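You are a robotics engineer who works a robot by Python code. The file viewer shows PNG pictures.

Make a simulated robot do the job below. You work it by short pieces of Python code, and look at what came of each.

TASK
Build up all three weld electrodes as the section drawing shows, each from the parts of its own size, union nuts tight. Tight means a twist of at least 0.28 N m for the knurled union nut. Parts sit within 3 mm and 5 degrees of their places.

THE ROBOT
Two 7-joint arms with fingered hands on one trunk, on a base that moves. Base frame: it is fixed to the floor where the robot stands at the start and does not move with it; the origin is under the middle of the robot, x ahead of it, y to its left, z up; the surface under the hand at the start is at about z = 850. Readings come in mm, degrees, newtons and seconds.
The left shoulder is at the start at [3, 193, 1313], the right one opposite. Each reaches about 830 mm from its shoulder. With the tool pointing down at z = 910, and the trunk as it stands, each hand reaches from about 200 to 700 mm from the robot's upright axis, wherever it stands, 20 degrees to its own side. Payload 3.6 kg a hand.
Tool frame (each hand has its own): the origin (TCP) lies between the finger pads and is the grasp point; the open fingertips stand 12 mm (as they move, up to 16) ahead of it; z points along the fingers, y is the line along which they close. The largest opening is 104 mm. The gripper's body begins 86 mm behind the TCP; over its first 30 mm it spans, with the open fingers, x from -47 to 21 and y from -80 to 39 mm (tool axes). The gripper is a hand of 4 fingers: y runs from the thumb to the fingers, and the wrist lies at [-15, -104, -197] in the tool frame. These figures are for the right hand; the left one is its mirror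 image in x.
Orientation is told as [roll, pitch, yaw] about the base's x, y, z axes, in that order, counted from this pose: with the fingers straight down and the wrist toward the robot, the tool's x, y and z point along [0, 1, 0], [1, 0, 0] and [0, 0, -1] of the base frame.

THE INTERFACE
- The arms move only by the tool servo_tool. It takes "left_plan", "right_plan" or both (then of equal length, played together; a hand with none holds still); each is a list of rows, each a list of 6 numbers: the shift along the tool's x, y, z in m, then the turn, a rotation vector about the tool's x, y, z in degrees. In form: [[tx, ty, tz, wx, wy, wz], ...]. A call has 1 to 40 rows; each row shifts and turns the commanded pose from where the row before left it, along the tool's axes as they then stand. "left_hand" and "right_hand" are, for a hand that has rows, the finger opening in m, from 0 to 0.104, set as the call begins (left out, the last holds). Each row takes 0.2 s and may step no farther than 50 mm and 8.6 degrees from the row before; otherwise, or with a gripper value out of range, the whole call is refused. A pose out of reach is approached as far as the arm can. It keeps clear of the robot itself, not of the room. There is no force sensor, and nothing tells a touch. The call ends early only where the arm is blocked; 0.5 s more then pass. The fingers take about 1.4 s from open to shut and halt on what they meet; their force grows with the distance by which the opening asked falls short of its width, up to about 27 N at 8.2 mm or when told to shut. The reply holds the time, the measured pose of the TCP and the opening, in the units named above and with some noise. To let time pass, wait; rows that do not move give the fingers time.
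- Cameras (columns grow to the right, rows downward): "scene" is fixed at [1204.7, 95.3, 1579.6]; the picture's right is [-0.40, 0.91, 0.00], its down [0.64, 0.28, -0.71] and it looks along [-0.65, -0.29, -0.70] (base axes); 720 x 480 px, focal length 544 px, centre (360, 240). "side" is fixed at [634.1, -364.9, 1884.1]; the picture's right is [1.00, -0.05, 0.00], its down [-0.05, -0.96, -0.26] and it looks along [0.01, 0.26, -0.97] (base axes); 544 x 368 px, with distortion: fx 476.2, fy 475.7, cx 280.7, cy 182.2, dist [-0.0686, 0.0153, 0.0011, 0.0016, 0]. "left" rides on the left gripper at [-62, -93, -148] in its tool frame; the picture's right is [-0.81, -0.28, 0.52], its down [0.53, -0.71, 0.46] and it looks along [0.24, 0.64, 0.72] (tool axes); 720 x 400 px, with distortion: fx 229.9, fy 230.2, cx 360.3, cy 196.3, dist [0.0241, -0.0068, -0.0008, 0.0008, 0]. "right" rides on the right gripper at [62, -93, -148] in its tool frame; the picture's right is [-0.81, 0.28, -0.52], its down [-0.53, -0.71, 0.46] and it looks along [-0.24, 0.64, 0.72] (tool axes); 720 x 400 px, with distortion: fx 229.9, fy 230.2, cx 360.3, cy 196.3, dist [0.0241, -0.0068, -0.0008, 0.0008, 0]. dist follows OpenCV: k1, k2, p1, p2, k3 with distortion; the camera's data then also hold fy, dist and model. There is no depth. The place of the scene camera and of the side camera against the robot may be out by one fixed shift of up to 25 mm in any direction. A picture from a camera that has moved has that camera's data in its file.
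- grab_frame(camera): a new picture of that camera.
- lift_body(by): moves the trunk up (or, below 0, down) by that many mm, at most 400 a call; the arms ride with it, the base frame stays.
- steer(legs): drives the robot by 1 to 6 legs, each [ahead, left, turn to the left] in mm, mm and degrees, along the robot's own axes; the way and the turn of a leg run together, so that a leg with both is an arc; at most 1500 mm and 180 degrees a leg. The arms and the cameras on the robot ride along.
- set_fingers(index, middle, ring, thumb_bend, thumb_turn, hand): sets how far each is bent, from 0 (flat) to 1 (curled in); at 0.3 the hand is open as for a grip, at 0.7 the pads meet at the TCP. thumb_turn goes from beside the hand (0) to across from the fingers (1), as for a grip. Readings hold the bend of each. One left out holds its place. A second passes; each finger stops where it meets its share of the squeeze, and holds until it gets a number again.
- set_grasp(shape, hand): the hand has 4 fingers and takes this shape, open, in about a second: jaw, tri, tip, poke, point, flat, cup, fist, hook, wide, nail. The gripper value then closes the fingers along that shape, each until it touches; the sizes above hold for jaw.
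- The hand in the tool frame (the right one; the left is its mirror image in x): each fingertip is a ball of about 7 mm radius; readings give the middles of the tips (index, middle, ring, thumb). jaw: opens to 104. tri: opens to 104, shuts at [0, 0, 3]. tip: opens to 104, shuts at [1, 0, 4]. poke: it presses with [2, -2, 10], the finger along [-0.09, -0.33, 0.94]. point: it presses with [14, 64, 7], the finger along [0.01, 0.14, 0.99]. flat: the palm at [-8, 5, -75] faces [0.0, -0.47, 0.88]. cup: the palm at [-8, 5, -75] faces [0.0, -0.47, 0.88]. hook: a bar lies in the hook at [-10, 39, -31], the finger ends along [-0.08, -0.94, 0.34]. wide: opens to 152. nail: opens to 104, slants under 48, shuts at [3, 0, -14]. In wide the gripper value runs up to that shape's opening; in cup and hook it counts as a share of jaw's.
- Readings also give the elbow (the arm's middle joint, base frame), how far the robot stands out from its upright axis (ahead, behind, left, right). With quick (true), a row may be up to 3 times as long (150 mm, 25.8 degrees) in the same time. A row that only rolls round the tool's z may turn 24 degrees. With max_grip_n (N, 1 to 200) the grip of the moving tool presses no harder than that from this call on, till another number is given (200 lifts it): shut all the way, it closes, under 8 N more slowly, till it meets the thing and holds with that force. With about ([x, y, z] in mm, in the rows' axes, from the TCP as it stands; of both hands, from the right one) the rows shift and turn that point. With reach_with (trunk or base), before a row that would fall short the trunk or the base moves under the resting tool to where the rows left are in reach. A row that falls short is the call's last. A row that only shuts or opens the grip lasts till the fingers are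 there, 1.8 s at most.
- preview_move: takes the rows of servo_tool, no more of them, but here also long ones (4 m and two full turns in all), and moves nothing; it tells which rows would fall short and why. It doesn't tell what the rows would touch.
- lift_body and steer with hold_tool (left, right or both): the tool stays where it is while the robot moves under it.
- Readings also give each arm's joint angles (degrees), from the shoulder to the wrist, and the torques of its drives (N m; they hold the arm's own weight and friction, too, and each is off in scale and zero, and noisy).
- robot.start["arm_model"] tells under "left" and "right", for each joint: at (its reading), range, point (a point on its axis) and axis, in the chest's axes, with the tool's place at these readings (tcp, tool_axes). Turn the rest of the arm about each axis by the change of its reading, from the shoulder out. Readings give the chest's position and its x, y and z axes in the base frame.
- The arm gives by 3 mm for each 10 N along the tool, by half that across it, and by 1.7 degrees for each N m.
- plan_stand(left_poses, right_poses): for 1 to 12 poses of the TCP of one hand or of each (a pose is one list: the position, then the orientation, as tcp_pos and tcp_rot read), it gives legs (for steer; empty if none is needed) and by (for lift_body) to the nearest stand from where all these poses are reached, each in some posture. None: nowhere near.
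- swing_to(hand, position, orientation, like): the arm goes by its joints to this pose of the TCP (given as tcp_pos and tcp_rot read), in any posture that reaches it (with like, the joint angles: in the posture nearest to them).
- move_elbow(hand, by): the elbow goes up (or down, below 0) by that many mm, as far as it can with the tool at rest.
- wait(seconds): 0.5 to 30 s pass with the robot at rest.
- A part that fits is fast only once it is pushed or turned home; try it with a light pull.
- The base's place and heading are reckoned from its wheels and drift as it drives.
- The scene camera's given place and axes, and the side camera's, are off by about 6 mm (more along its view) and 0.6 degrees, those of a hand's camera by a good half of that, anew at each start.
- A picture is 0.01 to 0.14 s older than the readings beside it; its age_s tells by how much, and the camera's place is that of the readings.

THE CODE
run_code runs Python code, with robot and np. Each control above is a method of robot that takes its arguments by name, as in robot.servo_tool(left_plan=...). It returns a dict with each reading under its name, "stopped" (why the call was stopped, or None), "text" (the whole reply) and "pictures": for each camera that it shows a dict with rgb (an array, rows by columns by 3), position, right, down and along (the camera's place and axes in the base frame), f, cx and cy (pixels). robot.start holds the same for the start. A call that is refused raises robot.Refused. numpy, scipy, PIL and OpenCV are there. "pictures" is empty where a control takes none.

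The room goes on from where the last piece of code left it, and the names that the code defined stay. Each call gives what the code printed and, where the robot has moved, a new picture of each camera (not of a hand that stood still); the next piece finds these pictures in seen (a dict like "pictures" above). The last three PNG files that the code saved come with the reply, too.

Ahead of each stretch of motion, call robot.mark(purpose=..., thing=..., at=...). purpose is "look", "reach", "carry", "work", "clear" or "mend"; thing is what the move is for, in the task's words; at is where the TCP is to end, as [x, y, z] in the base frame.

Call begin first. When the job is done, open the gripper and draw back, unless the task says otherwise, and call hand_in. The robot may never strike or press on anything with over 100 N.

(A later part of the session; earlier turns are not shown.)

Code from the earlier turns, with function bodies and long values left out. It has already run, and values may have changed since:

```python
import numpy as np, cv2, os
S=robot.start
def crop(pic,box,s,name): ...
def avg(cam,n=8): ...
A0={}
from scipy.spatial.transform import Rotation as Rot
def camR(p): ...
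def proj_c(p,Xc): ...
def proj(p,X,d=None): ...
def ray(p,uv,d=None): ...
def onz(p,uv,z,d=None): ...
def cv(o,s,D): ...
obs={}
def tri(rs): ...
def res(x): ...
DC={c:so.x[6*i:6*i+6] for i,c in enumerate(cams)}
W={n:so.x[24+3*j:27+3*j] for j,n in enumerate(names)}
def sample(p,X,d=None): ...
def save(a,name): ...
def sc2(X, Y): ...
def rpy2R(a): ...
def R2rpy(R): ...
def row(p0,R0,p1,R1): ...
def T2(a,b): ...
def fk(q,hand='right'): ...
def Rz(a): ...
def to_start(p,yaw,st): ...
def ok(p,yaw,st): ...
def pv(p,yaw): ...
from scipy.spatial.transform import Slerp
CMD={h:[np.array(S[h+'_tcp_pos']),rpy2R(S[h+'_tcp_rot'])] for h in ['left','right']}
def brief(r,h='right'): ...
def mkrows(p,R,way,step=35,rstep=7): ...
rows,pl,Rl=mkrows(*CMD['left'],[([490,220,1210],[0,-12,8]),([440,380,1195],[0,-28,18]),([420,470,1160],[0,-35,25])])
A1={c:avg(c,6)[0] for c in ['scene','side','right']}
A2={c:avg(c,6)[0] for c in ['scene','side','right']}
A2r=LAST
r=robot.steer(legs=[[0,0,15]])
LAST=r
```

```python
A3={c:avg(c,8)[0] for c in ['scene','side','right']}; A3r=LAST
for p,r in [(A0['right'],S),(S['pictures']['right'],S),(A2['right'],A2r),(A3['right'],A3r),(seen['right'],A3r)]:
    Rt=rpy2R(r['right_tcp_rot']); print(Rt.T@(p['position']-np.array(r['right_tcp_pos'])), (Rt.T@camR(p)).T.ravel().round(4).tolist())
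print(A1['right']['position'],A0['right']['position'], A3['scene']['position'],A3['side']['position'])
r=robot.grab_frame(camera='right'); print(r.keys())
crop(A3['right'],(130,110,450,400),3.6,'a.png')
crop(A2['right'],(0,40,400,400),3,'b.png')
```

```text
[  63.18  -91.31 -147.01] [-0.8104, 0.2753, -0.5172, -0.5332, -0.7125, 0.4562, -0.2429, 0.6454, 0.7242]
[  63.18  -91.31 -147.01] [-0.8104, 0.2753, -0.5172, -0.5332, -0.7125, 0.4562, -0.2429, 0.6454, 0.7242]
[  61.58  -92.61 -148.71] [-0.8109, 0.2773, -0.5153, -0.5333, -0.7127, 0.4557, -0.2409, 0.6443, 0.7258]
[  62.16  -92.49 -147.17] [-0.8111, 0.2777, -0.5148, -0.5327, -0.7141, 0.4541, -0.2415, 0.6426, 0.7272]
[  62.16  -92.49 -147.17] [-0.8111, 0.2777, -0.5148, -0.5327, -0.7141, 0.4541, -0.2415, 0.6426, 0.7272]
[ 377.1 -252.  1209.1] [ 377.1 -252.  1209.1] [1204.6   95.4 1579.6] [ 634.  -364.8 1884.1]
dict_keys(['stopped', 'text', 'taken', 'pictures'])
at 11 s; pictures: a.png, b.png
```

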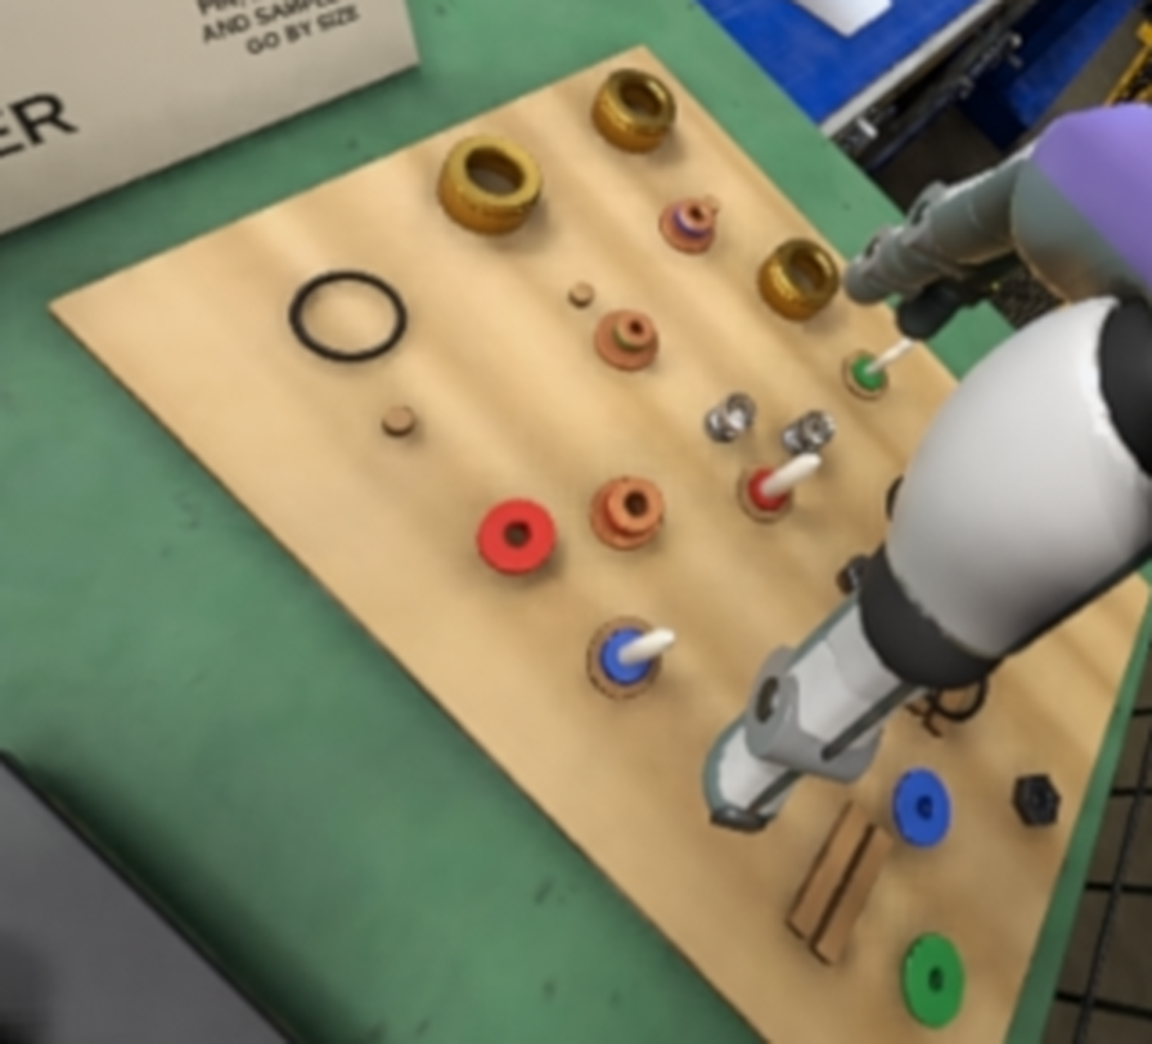

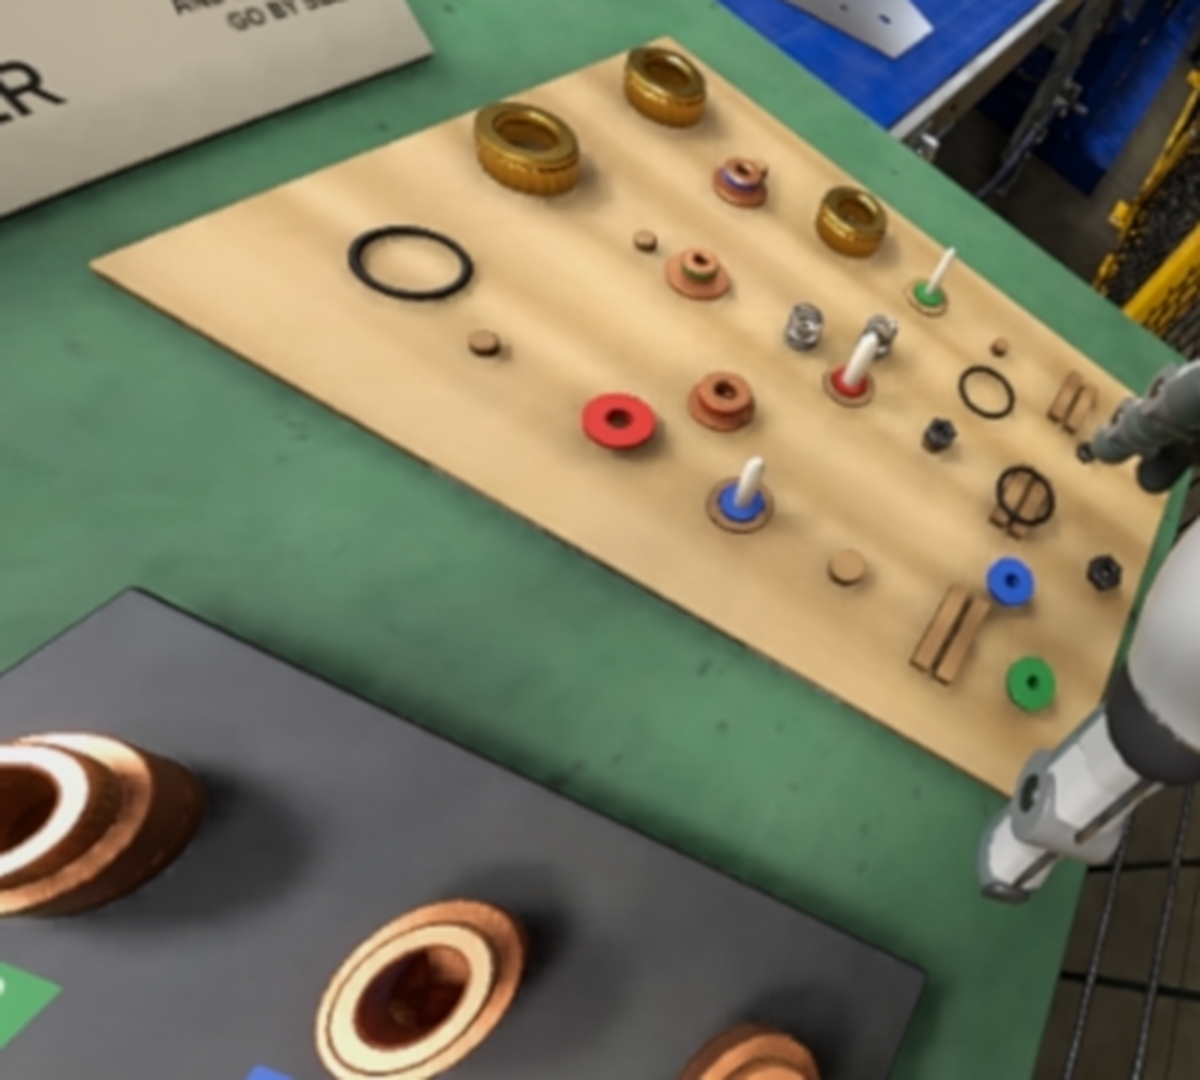

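```python
lib=r'''
import numpy as np, cv2
from PIL import Image, ImageDraw
from scipy.spatial.transform import Rotation as Rot
from scipy.optimize import least_squares
from scipy.ndimage import gaussian_filter1d, map_coordinates
class V:
    def __init__(s,pic,R,t): s.pic=pic; s.R=np.array(R,float); s.t=np.array(t,float); s.im=np.asarray(pic['rgb'],np.float32)
    def proj(s,X): return proj_c(s.pic,(np.asarray(X,float)-s.t)@s.R)
    def ray(s,uv):
        p=s.pic; K=np.array([[p['f'],0,p['cx']],[0,p.get('fy',p['f']),p['cy']],[0,0,1]])
        xy=cv2.undistortPointsIter(np.array(uv,float).reshape(1,1,2),K,np.array(p.get('dist',np.zeros(5)),float),None,None,(3,50,1e-9)).ravel()
        v=s.R@np.array([xy[0],xy[1],1]); return s.t,v/np.linalg.norm(v)
    def onz(s,uv,z):
        t,v=s.ray(uv); return t+v*(z-t[2])/v[2]
    def samp(s,X):
        uv=s.proj(X)-0.5
        return np.stack([map_coordinates(s.im[...,k],[uv[...,1],uv[...,0]],order=3,mode='nearest',prefilter=False) if False else map_coordinates(s.sp(k),[uv[...,1],uv[...,0]],order=3,mode='nearest',prefilter=False) for k in range(3)],-1)
    def sp(s,k):
        if not hasattr(s,'_sp'):
            from scipy.ndimage import spline_filter
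            s._sp=[spline_filter(s.im[...,j],order=3,mode='nearest') for j in range(3)]
        return s._sp[k]
    def moved(s,d):
        v=V(s.pic,s.R@Rot.from_rotvec(np.radians(d[3:6])).as_matrix(),s.t+s.R@np.array(d[:3]))
        if hasattr(s,'_sp'): v._sp=s._sp
        return v
def fitc(v,c,r,mode='edge',w=2.0,arc=None,fixr=False,it=3,full=False):
    """circle in the plane z=c[2]. mode: edge (any), in (dark inside), out (dark outside), ridge (dark line)"""
    c=np.array(c,float); th=np.radians(np.arange(0,360,5.) if arc is None else np.concatenate([np.arange(a,b,5.) for a,b in np.reshape(arc,(-1,2))]))
    e=np.stack([np.cos(th),np.sin(th),0*th],-1)
    for k in range(it):
        rr=r+np.arange(-w,w+1e-6,0.1)
        I=v.samp(c+e[:,None,:]*rr[None,:,None])
        if mode=='ridge': g=-gaussian_filter1d(I.mean(-1),3,axis=1); g=g-g.min(1,keepdims=True)
        else:
            dI=gaussian_filter1d(I,1.5,axis=1,order=1,mode='nearest')
            g={'edge':np.linalg.norm(dI,axis=-1),'in':dI.mean(-1),'out':-dI.mean(-1)}[mode]
        j=g.argmax(1); gm=g.max(1); okk=(j>1)&(j<len(rr)-2)&(gm>0.25*np.median(gm))
        if okk.sum()<6: return None
        P=(c+e*rr[j][:,None])[okk]
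        f=lambda x: np.linalg.norm(P[:,:2]-x[:2],axis=1)-(r if fixr else x[2])
        so=least_squares(f,[c[0],c[1],r],loss='cauchy',f_scale=0.25)
        c[:2]=so.x[:2]
        if not fixr: r=so.x[2]
        rs=f(so.x); w=max(1.2,w*0.7)
    q=(np.abs(rs)<0.5).sum()/len(th)
    return (c,r,q,P) if full else (c,r,q)
def patch(v,c,half=25,n=200,circ=(),label='',gain=1):
    g=(np.arange(n)+0.5)/n*2*half-half
    yy,xx=np.meshgrid(-g,-g)   # up=+x, left=+y
    X=np.stack([c[0]+xx,c[1]+yy,np.full_like(xx,c[2])],-1)
    im=Image.fromarray(np.clip(v.samp(X)*gain,0,255).astype(np.uint8)); d=ImageDraw.Draw(im)
    for cc,r,*col in circ:
        for a in np.radians(np.arange(0,360,10)):
            Q=v.onz(v.proj(np.array(cc)+r*np.array([np.cos(a),np.sin(a),0])),c[2])
            u=(half-(Q[1]-c[1]))/2/half*n; w_=(half-(Q[0]-c[0]))/2/half*n
            d.rectangle([u-1,w_-1,u,w_],fill=col[0] if col else (0,255,255))
    d.text((2,2),label,fill=(255,255,255)); return im
def sheet(ims,cols,name):
    w=max(i.width for i in ims); h=max(i.height for i in ims); rows=(len(ims)+cols-1)//cols
    S_=Image.new('RGB',(w*cols,h*rows))
    for k,i in enumerate(ims): S_.paste(i,((k%cols)*w,(k//cols)*h))
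    S_.save(name)
def zoom(v,X,half=40,s=8,pts=(),label='',gain=1):
    uv=v.proj(X) if len(X)==3 else np.array(X); x0,y0=int(uv[0]-half),int(uv[1]-half)
    im=Image.fromarray(np.clip(v.im*gain,0,255).astype(np.uint8)).crop((x0,y0,x0+2*half,y0+2*half)).resize((int(2*half*s),int(2*half*s)),Image.BICUBIC); d=ImageDraw.Draw(im)
    for P,col in pts:
        for u,w_ in (v.proj(np.reshape(P,(-1,3)))-[x0,y0])*s: d.rectangle([u-1,w_-1,u,w_],fill=col)
    d.text((2,2),label+' o=%d,%d s=%g'%(x0,y0,s),fill=(255,255,255)); return im
def circ(c,r,n=40,R=None):
    a=np.linspace(0,2*np.pi,n,endpoint=False); P=r*np.stack([np.cos(a),np.sin(a),0*a],-1)
    return np.array(c,float)+(P if R is None else P@R.T)
def ball(v,c,r=7,n=30):
    d=np.array(c,float)-v.t; d/=np.linalg.norm(d); a=np.cross(d,[0.3,0.5,0.8]); a/=np.linalg.norm(a)
    return circ(c,r,n,np.stack([a,np.cross(d,a),d],1))
'''
open('lib.py','w').write(lib); exec(lib)
def mk(p,d=None):
    v=V(p,camR(p),p['position']); return v if d is None else v.moved(d)
VS={'scene':mk(A0['scene'],DC['scene']),'side':mk(A0['side'],DC['side']),'left':mk(A0['left'],DC['left']),'r0':mk(A0['right'],DC['right'])}
def pnp(v,ob,Wd):
    f=lambda d: np.concatenate([v.moved(d).proj(Wd[n])-ob[n] for n in ob])
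    so=least_squares(f,np.zeros(6),loss='soft_l1'); print('pnp',so.x,np.abs(f(so.x)).max()); return v.moved(so.x)
ob2=cv((0,40),3,dict(A=(89,265),bG=(1032,682),bB=(1011,580),bR=(619,418),r1=(410,262),r2=(987,391),r3=(1025,496),fR=(724,389),fG=(701,260),u1=(527,133),u2=(665,71),u3=(853,210),K2=(133,587),K3=(926,971),h10=(413,997),pB=(757,459),pG=(952,249)))
ob3=cv((130,110),3.6,dict(A=(48,304),D=(642,44),bG=(935,979),bB=(924,807),bR=(517,535),r1=(348,316),fR=(636,504),fG=(636,328),fB=(696,215),u1=(494,172),u2=(639,96),u3=(805,270),pB=(672,636),pR=(818,461)))
VS['r2']=pnp(mk(A2['right']),ob2,W); VS['r3']=pnp(mk(A3['right']),ob3,W)
VS['side3']=mk(A3['side'],DC['side'])
FE={'bR':(14.5,'edge'),'bB':(14.5,'edge'),'bG':(14.5,'edge'),'r1':(18.7,'ridge'),'r2':(18.7,'ridge'),'r3':(18.7,'ridge'),'fR':(5.3,'in'),'fB':(4.5,'in'),'fG':(3.7,'in'),'u1':(13,'in'),'u2':(13,'in'),'u3':(13,'in'),'h8':(10.2,'in'),'h10':(10.2,'in'),'h12':(10.2,'in')}
ims=[]
for n in ['h8','h10','h12','bR','r1','fR','u1']:
    for k in ['scene','side','r0','r2','r3']:
        o=fitc(VS[k],W[n],*FE[n])
        ims.append(patch(VS[k],W[n],25,170,[(o[0],o[1])] if o else [],'%s %s '%(n,k)+('r%.1f q%.2f'%(o[1],o[2]) if o else '')))
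sheet([ims[i*5+j] for j in range(5) for i in range(7)],7,'a.png')
```

```text
pnp [-4.44 -4.17  2.11 -0.21 -0.12  0.03] 1.1324321159349324
pnp [-8.01 -4.97  2.09 -0.36  0.36  0.03] 1.3258248753630824
at 11 s; pictures: a.png
```

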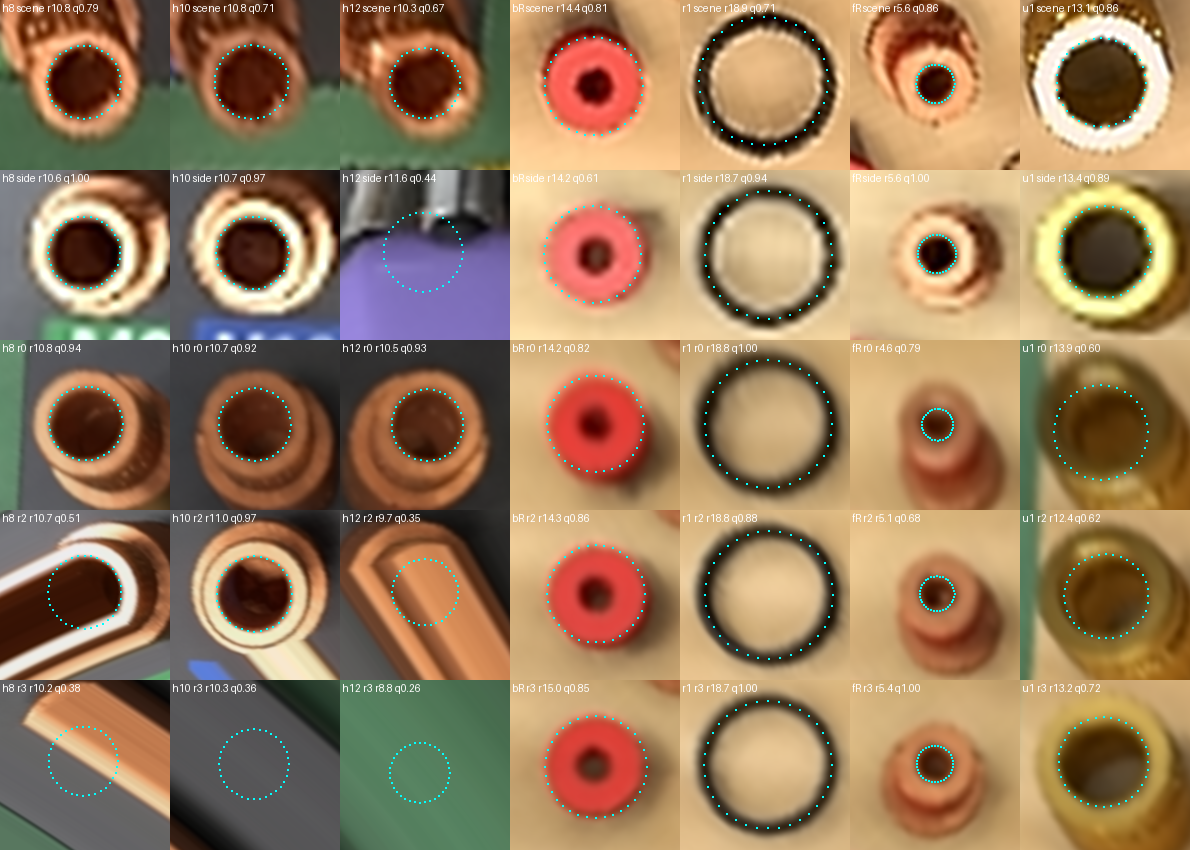

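```python
lib2=r'''
M0t=np.array([62.2,-92.7,-147.8]); _M=np.array([[-0.8108,0.2768,-0.5158],[-0.5331,-0.7131,0.4553],[-0.2418,0.6441,0.7257]]).T
_U,_,_Vt=np.linalg.svd(_M); M0R=_U@_Vt
def rv(a): return Rot.from_rotvec(np.radians(a)).as_matrix()
def rvec(R): return np.degrees(Rot.from_matrix(R).as_rotvec())
def toolpose(pic,r):
    """mean of the two noisy accounts of the tool pose"""
    Ra=rpy2R(r['right_tcp_rot']); pa=np.array(r['right_tcp_pos'],float)
    Rb=camR(pic)@M0R.T; pb=np.array(pic['position'])-Rb@M0t
    return pa,Ra,pb,Rb
def inimg(v,X,m=6):
    X=np.reshape(X,(-1,3))
    if (((X-v.t)@v.R)[:,2]<20).any(): return False
    Xc=(X-v.t)@v.R
    if (np.abs(Xc[:,:2]/Xc[:,2:])>2).any(): return False
    uv=v.proj(X); h,w=v.im.shape[:2]
    return bool((uv>m).all() and (uv[:,0]<w-m).all() and (uv[:,1]<h-m).all())
def automeas(v,names,qmin=0.65):
    o={}
    for n in names:
        r,mode=FE[n][:2]
        if not inimg(v,circ(W[n],r+2,8)): continue
        f=fitc(v,W[n],r,mode)
        if f and f[2]>=qmin and abs(f[1]-r)<0.9 and np.linalg.norm(f[0]-W[n])<2.5: o[n]=v.proj(f[0])
    return o
MOUNT=np.zeros(6); STAND={0:np.zeros(3),1:np.zeros(3)}
def BA(keys,verbose=True):
    global MOUNT
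    cnt={}
    for k in keys:
        for n in OB[k]: cnt[n]=cnt.get(n,0)+1
    nm=sorted(n for n in cnt if cnt[n]>=2); ix={n:i for i,n in enumerate(nm)}
    X0=np.array([W[n] for n in nm]); nk=len(keys)
    pre=[]
    for k in keys:
        ns=[n for n in OB[k] if n in ix]; pre.append((ns,[ix[n] for n in ns],np.array([OB[k][n] for n in ns]).reshape(-1,2),np.array([0.15 if (n in AUTO[k]) else 0.45 for n in ns])[:,None]))
    def unpack(x): return x[:6*nk].reshape(nk,6),x[6*nk:6*nk+6],{0:x[6*nk+6:6*nk+9],1:x[6*nk+9:6*nk+12],2:np.zeros(3)},x[6*nk+12:].reshape(-1,3)
    def res(x,det=False):
        D,m,st,X=unpack(x); r=[]; info={}
        for i,k in enumerate(keys):
            v=VS[k]; R=v.R@rv(D[i,3:]); t=v.t+v.R@D[i,:3]; ns,idx,uv,sg=pre[i]
            e=proj_c(v.pic,(X[idx]-t)@R)-uv; r.append((e/sg).ravel())
            if k in TP:
                s_,(pa,Ra,pb,Rb)=TP[k]; Rs=Rz(st[s_][2]); ts=np.array([st[s_][0],st[s_][1],0])
                Rt=R@(M0R@rv(m[3:])).T; pt=t-Rt@(M0t+m[:3]); ee=[]
                for p_,R_,sp,sr in [(pa,Ra,0.5,0.1),(pb,Rb,0.8,0.12)]:
                    a=pt-(Rs@p_+ts); b=rvec(Rt@(Rs@R_).T); r+= [a/sp,b/sr]; ee+=[a,b]
                info[k]=(np.sqrt((e**2).mean()),len(ns),ee)
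            else: info[k]=(np.sqrt((e**2).mean()),len(ns),None)
            if det and verbose: print(k,'rms %.2f n %d'%info[k][:2],'' if info[k][2] is None else np.round(np.concatenate(info[k][2]),2),[(n,np.round(a,1).tolist()) for n,a in zip(ns,e) if np.abs(a).max()>0.8])
        r+=[m[:3]/2.5,m[3:]/0.3]
        for s_ in (0,1): r+=[st[s_][:2]/5,st[s_][2:]/0.5]
        for g in LEVEL:
            z=np.array([X[ix[n],2] for n in g if n in ix])
            if len(z)>1: r.append((z-z.mean())/0.1)
        return np.concatenate(r)
    x0=np.r_[np.zeros(6*nk),MOUNT,STAND[0],STAND[1],X0.ravel()]
    so=least_squares(res,x0,loss='soft_l1',x_scale='jac',max_nfev=30); res(so.x,True)
    D,m,st,X=unpack(so.x); MOUNT=m.copy(); STAND[0]=st[0].copy(); STAND[1]=st[1].copy()
    for i,k in enumerate(keys): VS[k]=VS[k].moved(D[i])
    for n in nm: W[n]=X[ix[n]].copy()
    C=np.linalg.inv(so.jac.T@so.jac); print('mount',MOUNT,'+-',np.sqrt(np.diag(C))[6*nk:6*nk+6],STAND)
def handview(pic,r):
    pa,Ra,pb,Rb=toolpose(pic,r); Rt=Ra@rv(0.4*rvec(Ra.T@Rb)); pt=0.72*pa+0.28*pb
    return V(pic,Rt@M0R@rv(MOUNT[3:]),pt+Rt@(M0t+MOUNT[:3]))
def toolof(v):
    Rt=v.R@(M0R@rv(MOUNT[3:])).T; return v.t-Rt@(M0t+MOUNT[:3]),Rt
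def toolview(pic): return V(pic,M0R@rv(MOUNT[3:]),M0t+MOUNT[:3])
'''
open('lib2.py','w').write(lib2); exec(lib2)
FE.update({'h8':(10.7,'in'),'h10':(10.7,'in'),'h12':(10.7,'in'),'bR':(14.3,'edge'),'bB':(14.3,'edge'),'bG':(14.3,'edge'),'r1':(18.8,'ridge'),'r2':(18.8,'ridge'),'r3':(18.8,'ridge'),'fR':(5.4,'in')})
LEVEL=[['A','B','C','D'],['bR','bB','bG'],['r1','r2'],['h8','h10','h12'],['u1','u2','u3'],['fR','fG','fB'],['K1','K2','K3','K4'],['s1','s2','s3']]
OB={'scene':dict(obs['scene']),'side':dict(obs['side']),'left':dict(obs['left']),'r0':dict(obs['right']),'r2':dict(ob2),'r3':dict(ob3)}
OB['left'].pop('h8')
AUTO={}
for k in OB:
    a=automeas(VS[k],[n for n in FE if not (k=='r3' and n in('r2','r3')) and not (n[0]=='u' and k in('r0','r2','left'))]); AUTO[k]=set(a); OB[k].update(a)
a=automeas(VS['side3'],['h12']); OB['side'].update(a); AUTO['side']|=set(a)
TP={'r0':(0,toolpose(A0['right'],S)),'r2':(1,toolpose(A2['right'],A2r)),'r3':(2,toolpose(A3['right'],A3r))}
KEYS=['scene','side','left','r0','r2','r3']
BA(KEYS)
print({n:np.round(W[n],1).tolist() for n in W})
tv=toolview(A3['right']); tp=np.array(A3r['right_fingertips'])
sheet([zoom(tv,tp[3],30,8,[(ball(tv,tp[3]),(255,0,0))]),zoom(tv,tp[0],30,8,[(ball(tv,tp[0]),(255,0,0)),(ball(tv,tp[1]),(0,255,0))])],2,'a.png')
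```

```text
scene rms 0.18 n 30  [('C', [-0.5, -0.9])]
side rms 0.11 n 25  []
left rms 0.30 n 26  []
r0 rms 0.29 n 28 [ 0.35  0.18 -0.29  0.   -0.04 -0.01 -1.3  -0.6   0.25  0.06  0.08  0.03] [('K1', [-0.0, -0.9])]
r2 rms 0.26 n 17 [ 0.05 -0.14  0.88  0.04 -0.02  0.02 -0.08  0.33  0.01  0.   -0.02 -0.02] [('u3', [1.1, 0.0])]
r3 rms 0.37 n 14 [-0.06  0.02 -0.59 -0.05  0.06 -0.02  0.05  0.03  0.27 -0.05 -0.06 -0.01] [('u3', [0.9, -0.1]), ('pR', [-0.2, -1.3])]
mount [ 0.23  0.25 -0.   -0.13 -0.14  0.07] +- [2.5  2.5  2.5  0.19 0.17 0.24] {0: array([ 1.9 , -2.29,  0.21]), 1: array([ 2.18, -1.35,  0.17])}
{'A': [621.3, 50.6, 859.1], 'B': [597.6, -404.8, 859.1], 'C': [904.7, -421.0, 859.1], 'D': [928.7, 35.7, 859.1], 'K1': [426.0, -55.0, 877.3], 'K2': [533.2, -60.4, 877.3], 'K3': [519.4, -356.7, 877.3], 'bB': [699.0, -327.2, 871.1], 'bG': [651.6, -360.5, 871.1], 'bR': [666.9, -120.1, 871.1], 'fB': [847.0, -67.2, 875.9], 'fG': [769.8, -91.0, 875.9], 'fR': [706.6, -146.4, 875.8], 'h10': [472.3, -206.3, 928.3], 'h12': [467.7, -305.6, 928.3], 'h8': [477.1, -106.7, 928.3], 'n10': [759.4, -249.3, 876.7], 'n12': [742.6, -383.9, 868.6], 'n8': [822.1, -342.8, 867.1], 'pB': [663.5, -184.5, 910.7], 'pG': [861.7, -194.8, 910.0], 'pR': [763.0, -189.4, 912.2], 'r1': [688.6, -9.3, 861.4], 'r2': [819.4, -262.9, 861.4], 'r3': [756.4, -314.7, 870.3], 's1': [771.8, -151.9, 883.8], 's2': [797.4, -186.9, 883.8], 's3': [859.9, -358.9, 883.8], 'u1': [773.1, 4.1, 882.9], 'u2': [872.4, -1.0, 882.9], 'u3': [869.3, -130.3, 882.9]}
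at 11 s; pictures: a.png
```

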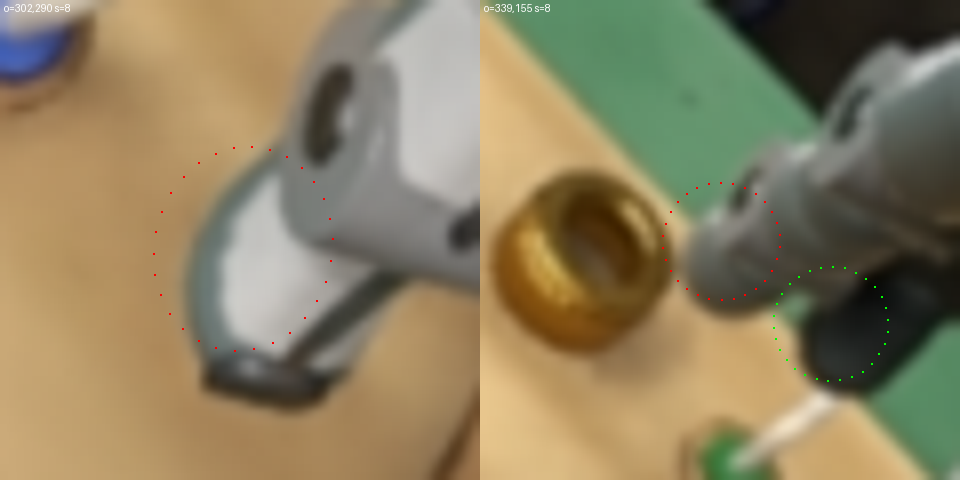

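```python
CMD['right']=[np.array(LAST['right_tcp_pos'],float),rpy2R(LAST['right_tcp_rot'])]
def go(way,grip=None,step=35,rstep=7,maxn=None,hold=0,check=True,quiet=False):
    global LAST
    rows,p,R=mkrows(*CMD['right'],way,step,rstep); rows+=[[0]*6]*hold
    if check:
        t=robot.preview_move(right_plan=rows)['text']
        if 'every row is in reach' not in t: print(t); raise Exception('not in reach')
    kw={}
    if grip is not None: kw['right_hand']=grip/1000
    if maxn is not None: kw['max_grip_n']=maxn
    r=robot.servo_tool(right_plan=rows,**kw); LAST=r
    if r['stopped']: CMD['right']=[np.array(r['right_tcp_pos'],float),rpy2R(r['right_tcp_rot'])]; print(r['text'])
    else: CMD['right']=[p,R]
    if not quiet: print('cmd',np.round(CMD['right'][0],1),np.round(R2rpy(CMD['right'][1]),1)); brief(r)
    return r
NV=[3]
def look(n=8,names=None,add=True):
    p,_=avg('right',n); p.pop('all'); v=handview(p,LAST); NV[0]+=1; k='r%d'%NV[0]; VS[k]=v; TP[k]=(2,toolpose(p,LAST)); RD[k]=LAST; CM[k]=[a.copy() for a in CMD['right']]
    return k
RD={}; CM={}
robot.mark(purpose='reach',thing='spring',at=[772,-152,880])
go([([720,-154,1005],[0,0,4]),([768,-152,940],[0,0,-8])],grip=40)
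k=look(); print(k)
v=VS[k]
sheet([patch(v,W[n],30,170,[(W[n],FE[n][0] if n in FE else 8.5)],n) for n in ['r1','u1','u2','u3','fG','fB','fR','bR','s1','s2','pR','r2']],6,'a.png')
```

```text
cmd [ 768. -152.  940.] [ 0.  0. -8.]
t 12.9 stop None | tcp [769.6, -150.2, 949.2] [0.4, -0.4, -7.8] gap 37.1 | elbow [381.0, -205.2, 1090.1] q [40.8, 18.0, -3.0, 72.3, 4.7, -71.6, 20.6]
   tips [[8.7, 23.7, 4.2], [-9.4, 25.2, 2.9], [-24.6, -7.0, -56.3], [-0.2, -23.8, 1.7]] bend [0.57, 0.57, 0.96, 0.56, 1.0] tau [14.41, 2.53, 2.47, 6.87, -0.25, 0.68, -0.02] trunk [-539.0, -2.0] out [637.0, 260.0, 568.0, 391.0]
r4
at 13 s; pictures: scene, right, side, a.png
```

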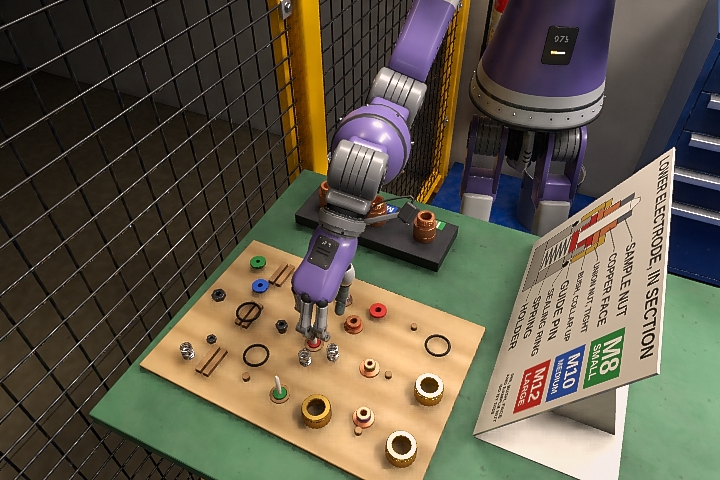

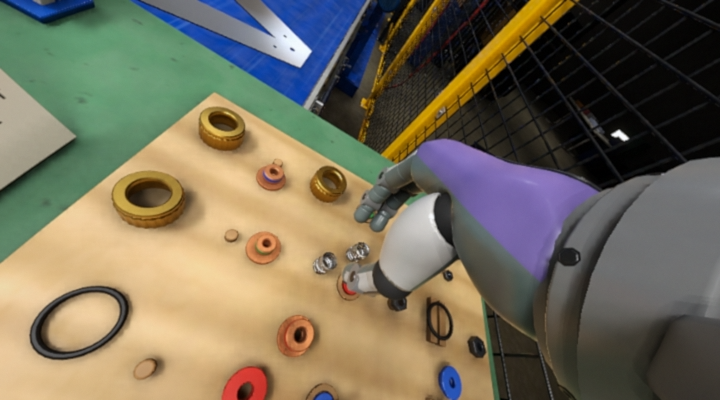

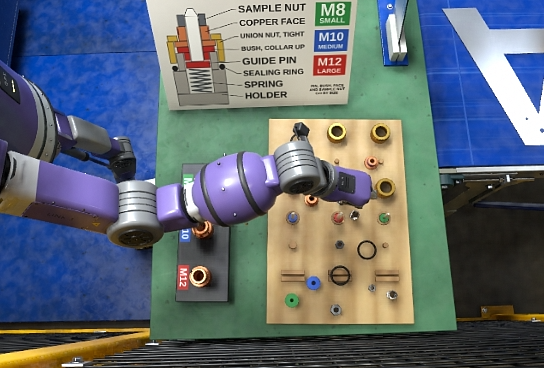

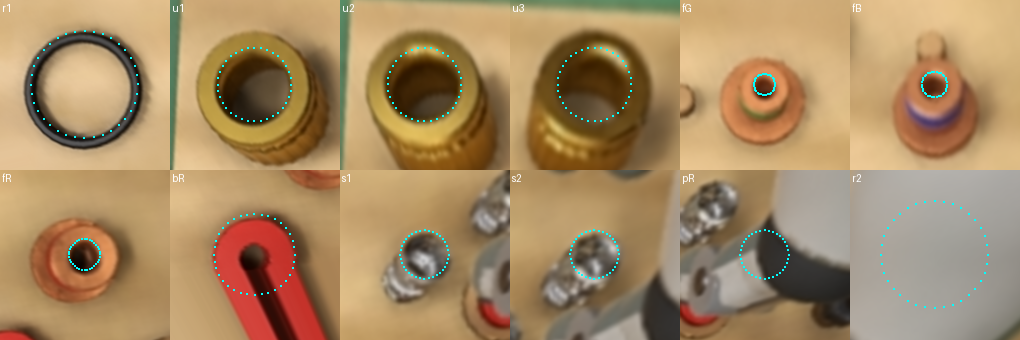

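```python
for i in range(3):
    r=robot.wait(seconds=0.5); LAST=r; print(r['time'],r['right_tcp_pos'],r['right_tcp_rot'],r['right_joint angles'],r['chest position'],r['chest axes'][0],r['right_fingertips'])
    p=robot.grab_frame(camera='right')['pictures']['right']; pa,Ra,pb,Rb=toolpose(p,r); print('   ',pb,R2rpy(Rb))
    pf,Rf,_,_=fk(r['right_joint angles']); ca=np.array(r['chest axes']).T; print('   fk',np.array(r['chest position'])+ca@pf,R2rpy(ca@Rf))
print(robot.preview_move(right_plan=[[0]*6])['text'])
```

```text
13.4 [769.3, -150.2, 949.2] [0.4, -0.5, -7.8] [40.7, 18.0, -3.0, 72.5, 4.6, -71.6, 20.7] [102.0, 16.4, 1316.7] [0.9596, 0.2605, -0.1067] [[8.9, 27.2, 3.9], [-9.3, 26.6, 2.9], [-25.7, -6.2, -54.5], [0.4, -26.8, 2.5]]
    [ 769.64 -149.56  948.25] [ 0.36 -0.63 -8.03]
   fk [ 768.65 -151.46  947.69] [ 0.34 -0.52 -7.97]
13.9 [769.2, -150.3, 949.1] [0.4, -0.5, -7.8] [40.7, 18.0, -2.9, 72.5, 4.6, -71.6, 20.7] [102.0, 16.4, 1316.7] [0.9596, 0.2604, -0.1067] [[8.9, 27.2, 3.9], [-9.3, 26.6, 2.9], [-25.7, -6.2, -54.5], [0.4, -26.8, 2.5]]
    [ 769.51 -149.56  948.23] [ 0.36 -0.62 -8.04]
   fk [ 768.77 -151.96  947.86] [ 0.4  -0.53 -8.05]
14.4 [769.2, -150.3, 949.1] [0.4, -0.5, -7.8] [40.7, 18.0, -2.9, 72.5, 4.6, -71.6, 20.7] [102.0, 16.4, 1316.7] [0.9596, 0.2604, -0.1067] [[8.9, 27.2, 3.9], [-9.3, 26.6, 2.9], [-25.7, -6.2, -54.5], [0.4, -26.8, 2.5]]
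    [ 769.51 -149.57  948.23] [ 0.35 -0.62 -8.04]
   fk [ 768.77 -151.96  947.86] [ 0.4  -0.53 -8.05]
every row is in reach
right fingertips at the last pose, as now bent (base frame): [[795.0, -146.0, 935.0], [792.0, -164.0, 936.0], [756.0, -175.0, 994.0], [740.0, -148.0, 936.0]]
at 14 s; pictures: scene, right, side
```

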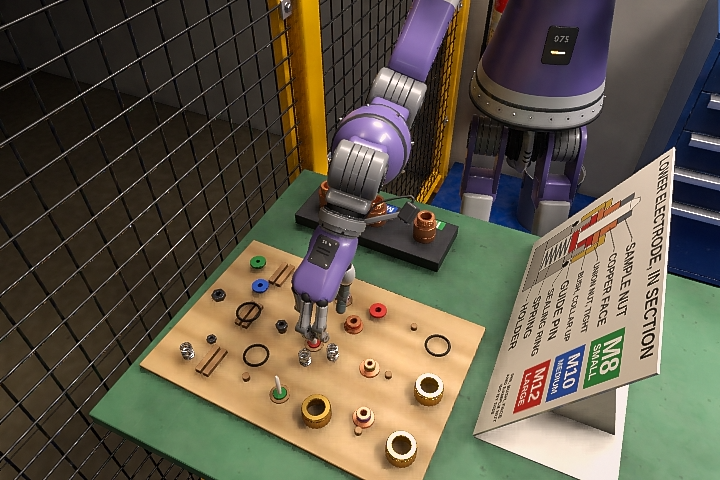

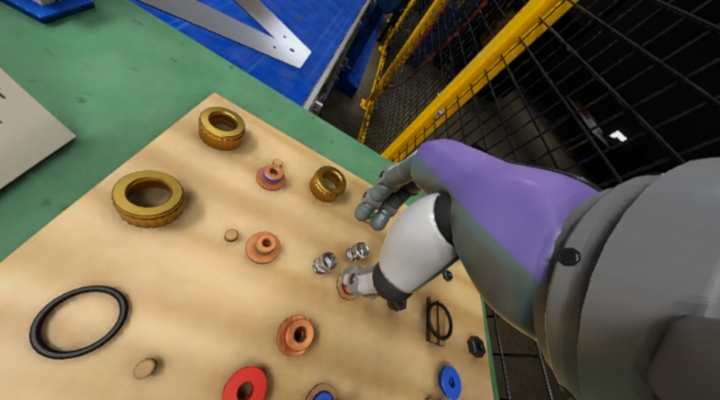

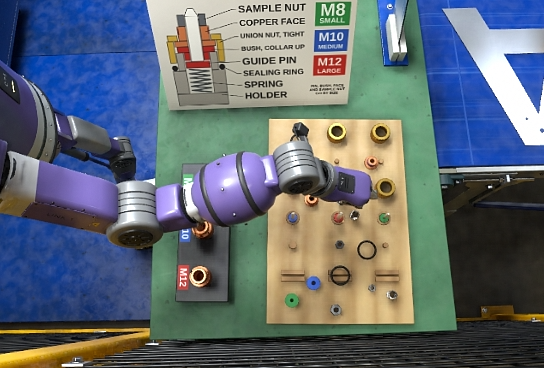

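```python
print(r['text'])
for rr in [S,A2r,A3r,r]:
    ca=np.array(rr['chest axes']).T
    for h in ['right','left']:
        pf,Rf,_,_=fk(rr[h+'_joint angles'],h); print(h,np.array(rr['chest position'])+ca@pf-rr[h+'_tcp_pos'],R2rpy(ca@Rf)-rr[h+'_tcp_rot'])
print(robot.preview_move(left_plan=[[0]*6])['text'])
```

```text
time: 14.4
left_tcp_pos: [402.6, 586.0, 1159.6]
left_tcp_rot: [0.2, -34.9, 39.9]
left_finger_gap: 104.1
left_shape: jaw
left_bend: [0.3, 0.3, 0.3, 0.3, 0.97]
left_fingertips: [[-5.8, 57.3, 2.5], [10.7, 59.0, 4.1], [28.0, 59.3, -0.1], [0.0, -59.1, 1.9]]
left_joint angles: [32.0, 106.0, -47.1, 127.8, 2.6, -49.6, 107.3]
left_joint torques: [6.88, 12.13, 5.54, 0.59, -0.63, -0.24, 0.33]
left_elbow: [-19.3, 500.7, 1382.9]
right_tcp_pos: [769.2, -150.3, 949.1]
right_tcp_rot: [0.4, -0.5, -7.8]
right_finger_gap: 40.4
right_shape: tri
right_bend: [0.55, 0.55, 0.95, 0.54, 1.0]
right_fingertips: [[8.9, 27.2, 3.9], [-9.3, 26.6, 2.9], [-25.7, -6.2, -54.5], [0.4, -26.8, 2.5]]
right_joint angles: [40.7, 18.0, -2.9, 72.5, 4.6, -71.6, 20.7]
right_joint torques: [14.98, 2.99, 2.62, 6.35, -0.18, 0.61, -0.04]
right_elbow: [381.9, -205.4, 1085.7]
trunk travel left (down, up): [-539.0, -2.0]
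robot x, y, heading: [117.3, 24.0, 15.1]
stands out: [638.0, 260.0, 568.0, 391.0]
chest position: [102.0, 16.4, 1316.7]
chest axes: [[0.9596, 0.2604, -0.1067], [-0.2619, 0.9651, 0.0], [0.103, 0.0279, 0.9943]]
right [ 0.03 -0.08 -0.43] [0.01 0.08 0.09]
left [-0.28 -0.34  0.36] [-0.06 -0.03 -0.04]
right [-0.78 -1.36  0.52] [0.09 0.1  0.14]
left [-1.23 -1.44  0.15] [-0.05  0.06 -0.01]
right [-0.56 -0.35 -1.2 ] [0.09 0.11 0.07]
left [ 0.86 -0.46 -0.13] [-0.09 -0.11  0.03]
right [-0.43 -1.66 -1.24] [ 0.   -0.03 -0.25]
left [ 0.68 -0.32 -0.15] [-0.05 -0.04  0.04]
every row is in reach
left fingertips at the last pose, as now bent (base frame): [[445.0, 613.0, 1190.0], [435.0, 627.0, 1190.0], [423.0, 639.0, 1194.0], [367.0, 556.0, 1124.0]]
at 14 s; pictures: scene, side
```

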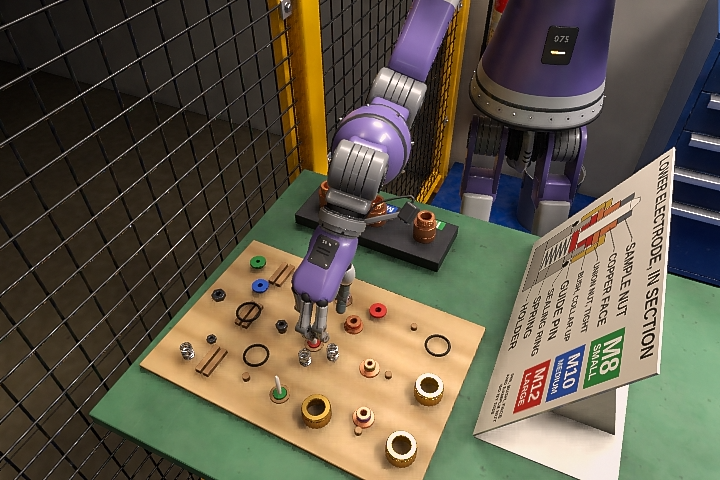

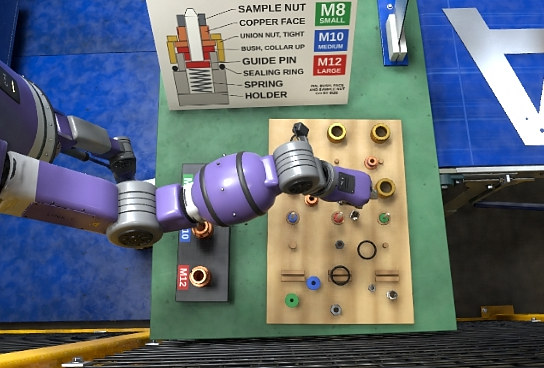

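```python
k=look(10); v=VS[k]; print(k)
def track(k,names,qmin=0.6,iters=2,verbose=True):
    for i in range(iters):
        v=VS[k]; o=automeas(v,names,qmin)
        f=lambda d: np.r_[np.concatenate([v.moved(d).proj(W[n])-o[n] for n in o])/0.2,d[:3]/2,d[3:]/0.3]
        so=least_squares(f,np.zeros(6),loss='soft_l1'); VS[k]=v.moved(so.x)
    o=automeas(VS[k],names,qmin); OB[k]=o; AUTO[k]=set(o)
    if verbose: print(k,{n:np.round(VS[k].proj(W[n])-o[n],1).tolist() for n in o})
track(k,['r1','u1','u2','u3','fG','fB','fR','bB'])
sheet([zoom(VS[k],W['D'],15,10,[(W['D'],(255,0,0))]),zoom(VS[k],W['s1'],15,10,[(circ(W['s1'],8.5),(255,0,0)),(circ(W['s1']-[0,0,24],8.5),(0,255,0))]),zoom(VS[k],W['s2'],15,10,[(circ(W['s2'],8.5),(255,0,0)),(circ(W['s2']-[0,0,24],8.5),(0,255,0))]),zoom(VS[k],W['n12'],15,10,[(W['n12'],(255,0,0))])],4,'a.png')
KEYS.append(k); BA(KEYS)
print({n:np.round(W[n],1).tolist() for n in ['A','B','C','bR','r1','h8','h10','h12','s1','pB','pG','u1']})
```

```text
r5
r5 {'r1': [-0.4, 0.1], 'u1': [0.4, 0.5], 'u2': [-0.1, 0.1], 'fG': [0.2, -0.1], 'fB': [0.3, -0.7], 'fR': [-0.2, -0.2]}
scene rms 0.18 n 30  [('C', [-0.5, -0.8])]
side rms 0.11 n 25  []
left rms 0.32 n 26  [('u1', [-1.0, 0.2])]
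r0 rms 0.31 n 28 [ 0.34  0.17 -0.36  0.   -0.06 -0.   -1.3  -0.61  0.18  0.06  0.06  0.03] [('K1', [-0.0, -0.9])]
r2 rms 0.27 n 17 [ 0.05 -0.14  0.78  0.04 -0.05  0.02 -0.09  0.33 -0.09 -0.   -0.04 -0.01] [('u3', [1.1, -0.2])]
r3 rms 0.37 n 14 [-0.12  0.05 -0.56 -0.04  0.06  0.03 -0.01  0.05  0.3  -0.04 -0.06  0.04] [('u3', [1.0, -0.2]), ('pR', [-0.2, -1.2])]
r5 rms 0.18 n 6 [ 0.15  0.17 -0.11 -0.02  0.02 -0.22 -0.15 -0.56  0.75  0.04  0.13  0.01] []
mount [ 1.16  0.61  0.01 -0.13 -0.17  0.03] +- [2.08 1.91 2.5  0.16 0.15 0.2 ] {0: array([ 1.79, -2.88,  0.27]), 1: array([ 1.86, -1.84,  0.23])}
{'A': [620.8, 51.3, 859.5], 'B': [598.0, -403.4, 859.6], 'C': [904.6, -419.1, 859.5], 'bR': [666.6, -119.0, 871.6], 'r1': [688.1, -8.5, 861.9], 'h8': [477.1, -106.0, 928.6], 'h10': [472.5, -205.4, 928.6], 'h12': [468.1, -304.6, 928.6], 's1': [771.3, -150.5, 884.3], 'pB': [663.3, -183.4, 911.1], 'pG': [861.1, -193.3, 910.4], 'u1': [772.3, 5.4, 883.8]}
at 14 s; pictures: a.png
```

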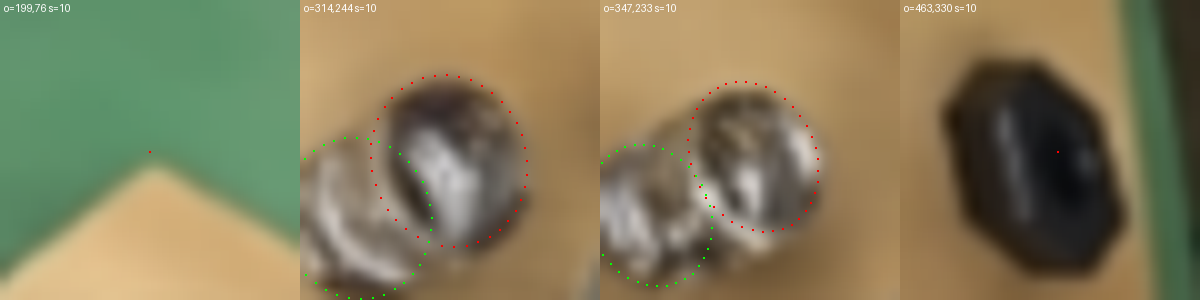

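```python
def meas(): return np.array(LAST['right_tcp_pos'],float),rpy2R(LAST['right_tcp_rot'])
def comp(p,R,now=None):
    """commanded pose that should bring the true pose to p,R"""
    pm,Rm=meas() if now is None else now; pc,Rc=CMD['right']; R=R if np.ndim(R)==2 else rpy2R(R)
    return np.array(p,float)+(pc-pm), (Rc@Rm.T)@R
go([comp([770.5,-150.7,904],[0,0,-8])],step=20,grip=36)
k=look(10); track(k,['r1','u1','u2','u3','fG','fB','fR','bB','bR']); v=VS[k]
pt,Rt=toolof(v); tp=np.array(LAST['right_fingertips'])@Rt.T+pt; print(pt,R2rpy(Rt))
sheet([zoom(v,W['s1'],45,8,[(circ(W['s1'],8.5),(255,0,0)),(circ(W['s1']-[0,0,24],8.5),(0,255,0))]+[(ball(v,t),(0,255,255)) for t in tp[[0,1,3]]])],1,'a.png')
```

```text
cmd [ 769.3 -152.4  894.9] [-0.4  0.5 -8.2]
t 15.4 stop None | tcp [769.5, -149.6, 902.1] [0.0, -0.1, -7.8] gap 34.6 | elbow [379.4, -196.4, 1083.2] q [40.1, 16.8, -3.5, 64.9, 3.5, -63.8, 21.1]
   tips [[8.6, 25.6, 3.9], [-8.7, 25.1, 3.9], [-24.8, -6.5, -55.8], [0.4, -25.9, 2.7]] bend [0.56, 0.57, 0.95, 0.57, 1.0] tau [15.4, 2.67, 2.1, 6.74, -0.23, 0.69, -0.03] trunk [-539.0, -2.0] out [638.0, 260.0, 568.0, 391.0]
r6 {'u1': [-0.1, 0.1], 'u2': [0.7, -0.1], 'fG': [0.1, -0.3], 'fB': [-0.2, 0.3], 'fR': [-0.0, -0.0]}
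[ 771.07 -150.31  904.07] [ 0.09 -0.24 -7.88]
at 15 s; pictures: scene, right, side, a.png
```

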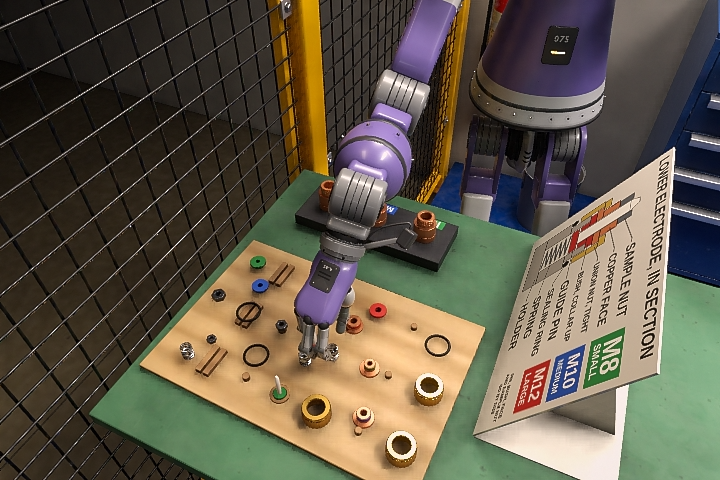

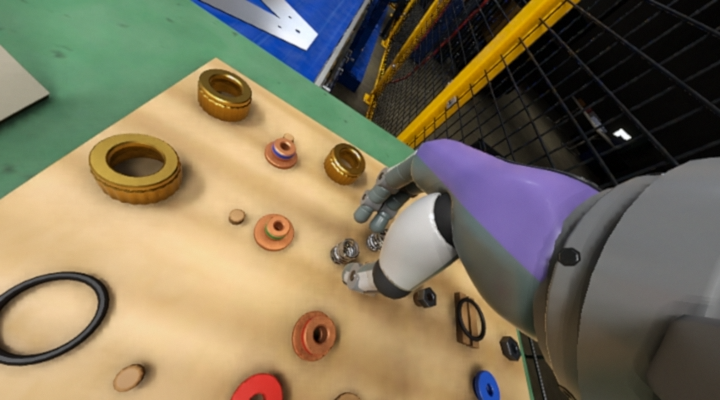

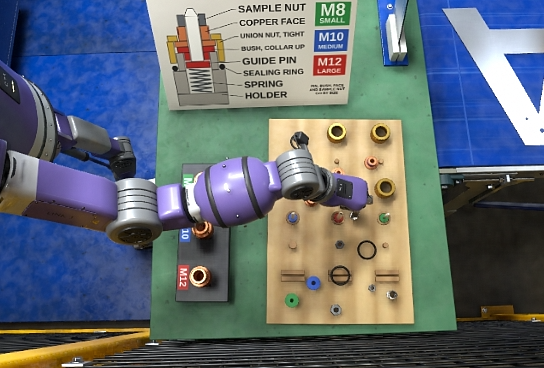

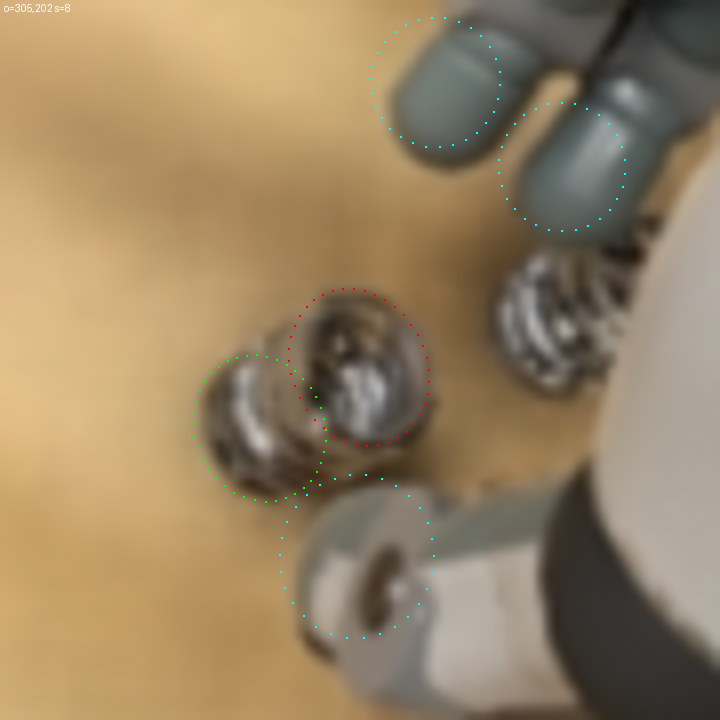

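```python
tp6=np.array(LAST['right_fingertips']); tp3=np.array(A3r['right_fingertips'])
TIPOBS=[(tp6[0],(305+447/8,202+110/8),1.0),(tp6[1],(305+577/8,202+186/8),1.0),(tp3[3],(302+275/8,290+280/8),2.0),(tp3[0],(339+257/8,155+262/8),1.0)]
lib2=lib2.replace("r+=[m[:3]/2.5,m[3:]/0.3]","r+=[m[:3]/2.5,m[3:]/0.3]\n        for P_,uv_,s__ in TIPOBS: r.append((proj_c(A0['right'],(P_-M0t-m[:3])@(M0R@rv(m[3:])))-uv_)/s__)").replace("MOUNT=np.zeros(6); STAND={0:np.zeros(3),1:np.zeros(3)}\n","").replace("max_nfev=30","max_nfev=60")
exec(lib2); open('lib2.py','w').write(lib2)
# corners and pegs in the close views
def pegs():
    for n,uv in {'g1':(255+188/5,105+278/5),'g2':(255+408/5,105+280/5)}.items(): W[n]=VS['side'].onz(uv,W['A'][2]+8)
pegs()
ims=[]
for kk in ['r5','r6']:
    ims+=[zoom(VS[kk],W['D'],12,10,[(W['D'],(255,0,0))],kk)]+[patch(VS[kk],W[n],15,240,[(W[n],5)],kk+n) for n in ['g1','g2']]+[patch(VS[kk],W['bB'],20,240,[(W['bB'],14.3)]),patch(VS[kk],W['r3'],25,240,[(W['r3'],18.8)])]
sheet(ims,5,'a.png')
KEYS.append('r6'); BA(KEYS)
print({n:np.round(W[n],1).tolist() for n in ['A','B','C','bR','r1','h8','h10','h12','s1','pB','pG','u1']})
```

```text
scene rms 0.18 n 30  [('C', [-0.5, -0.9])]
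side rms 0.11 n 25  []
left rms 0.32 n 26  [('u1', [-1.0, 0.2])]
r0 rms 0.30 n 28 [ 0.32  0.17 -0.37 -0.01 -0.05 -0.   -1.33 -0.61  0.17  0.05  0.06  0.03] [('K1', [0.0, -0.9])]
r2 rms 0.27 n 17 [ 0.04 -0.14  0.74  0.03 -0.04  0.02 -0.09  0.32 -0.13 -0.01 -0.04 -0.01] [('u3', [1.0, -0.1])]
r3 rms 0.36 n 14 [-0.2   0.   -0.58 -0.04  0.07  0.02 -0.1   0.    0.28 -0.04 -0.06  0.03] [('u3', [0.9, -0.2]), ('pR', [-0.2, -1.2])]
r5 rms 0.23 n 6 [-0.18  0.59 -0.73 -0.03  0.04 -0.22 -0.49 -0.14  0.14  0.04  0.15  0.02] []
r6 rms 0.15 n 5 [ 1.28 -0.3   0.91  0.07 -0.03 -0.11  0.23 -0.06  0.17 -0.04 -0.02  0.15] []
mount [ 3.64  1.45 -0.77 -0.15 -0.17  0.07] +- [0.86 1.14 1.45 0.14 0.13 0.19] {0: array([-0.05, -3.43,  0.27]), 1: array([ 0.74, -2.34,  0.23])}
{'A': [621.3, 54.9, 858.2], 'B': [598.0, -402.5, 858.2], 'C': [906.4, -418.4, 858.2], 'bR': [667.2, -116.5, 870.3], 'r1': [689.0, -5.3, 860.5], 'h8': [476.7, -103.3, 927.7], 'h10': [472.0, -203.3, 927.7], 'h12': [467.4, -303.0, 927.7], 's1': [772.6, -148.2, 883.1], 'pB': [663.9, -181.2, 910.0], 'pG': [862.8, -191.3, 909.3], 'u1': [773.9, 8.6, 882.4]}
at 15 s; pictures: a.png
```

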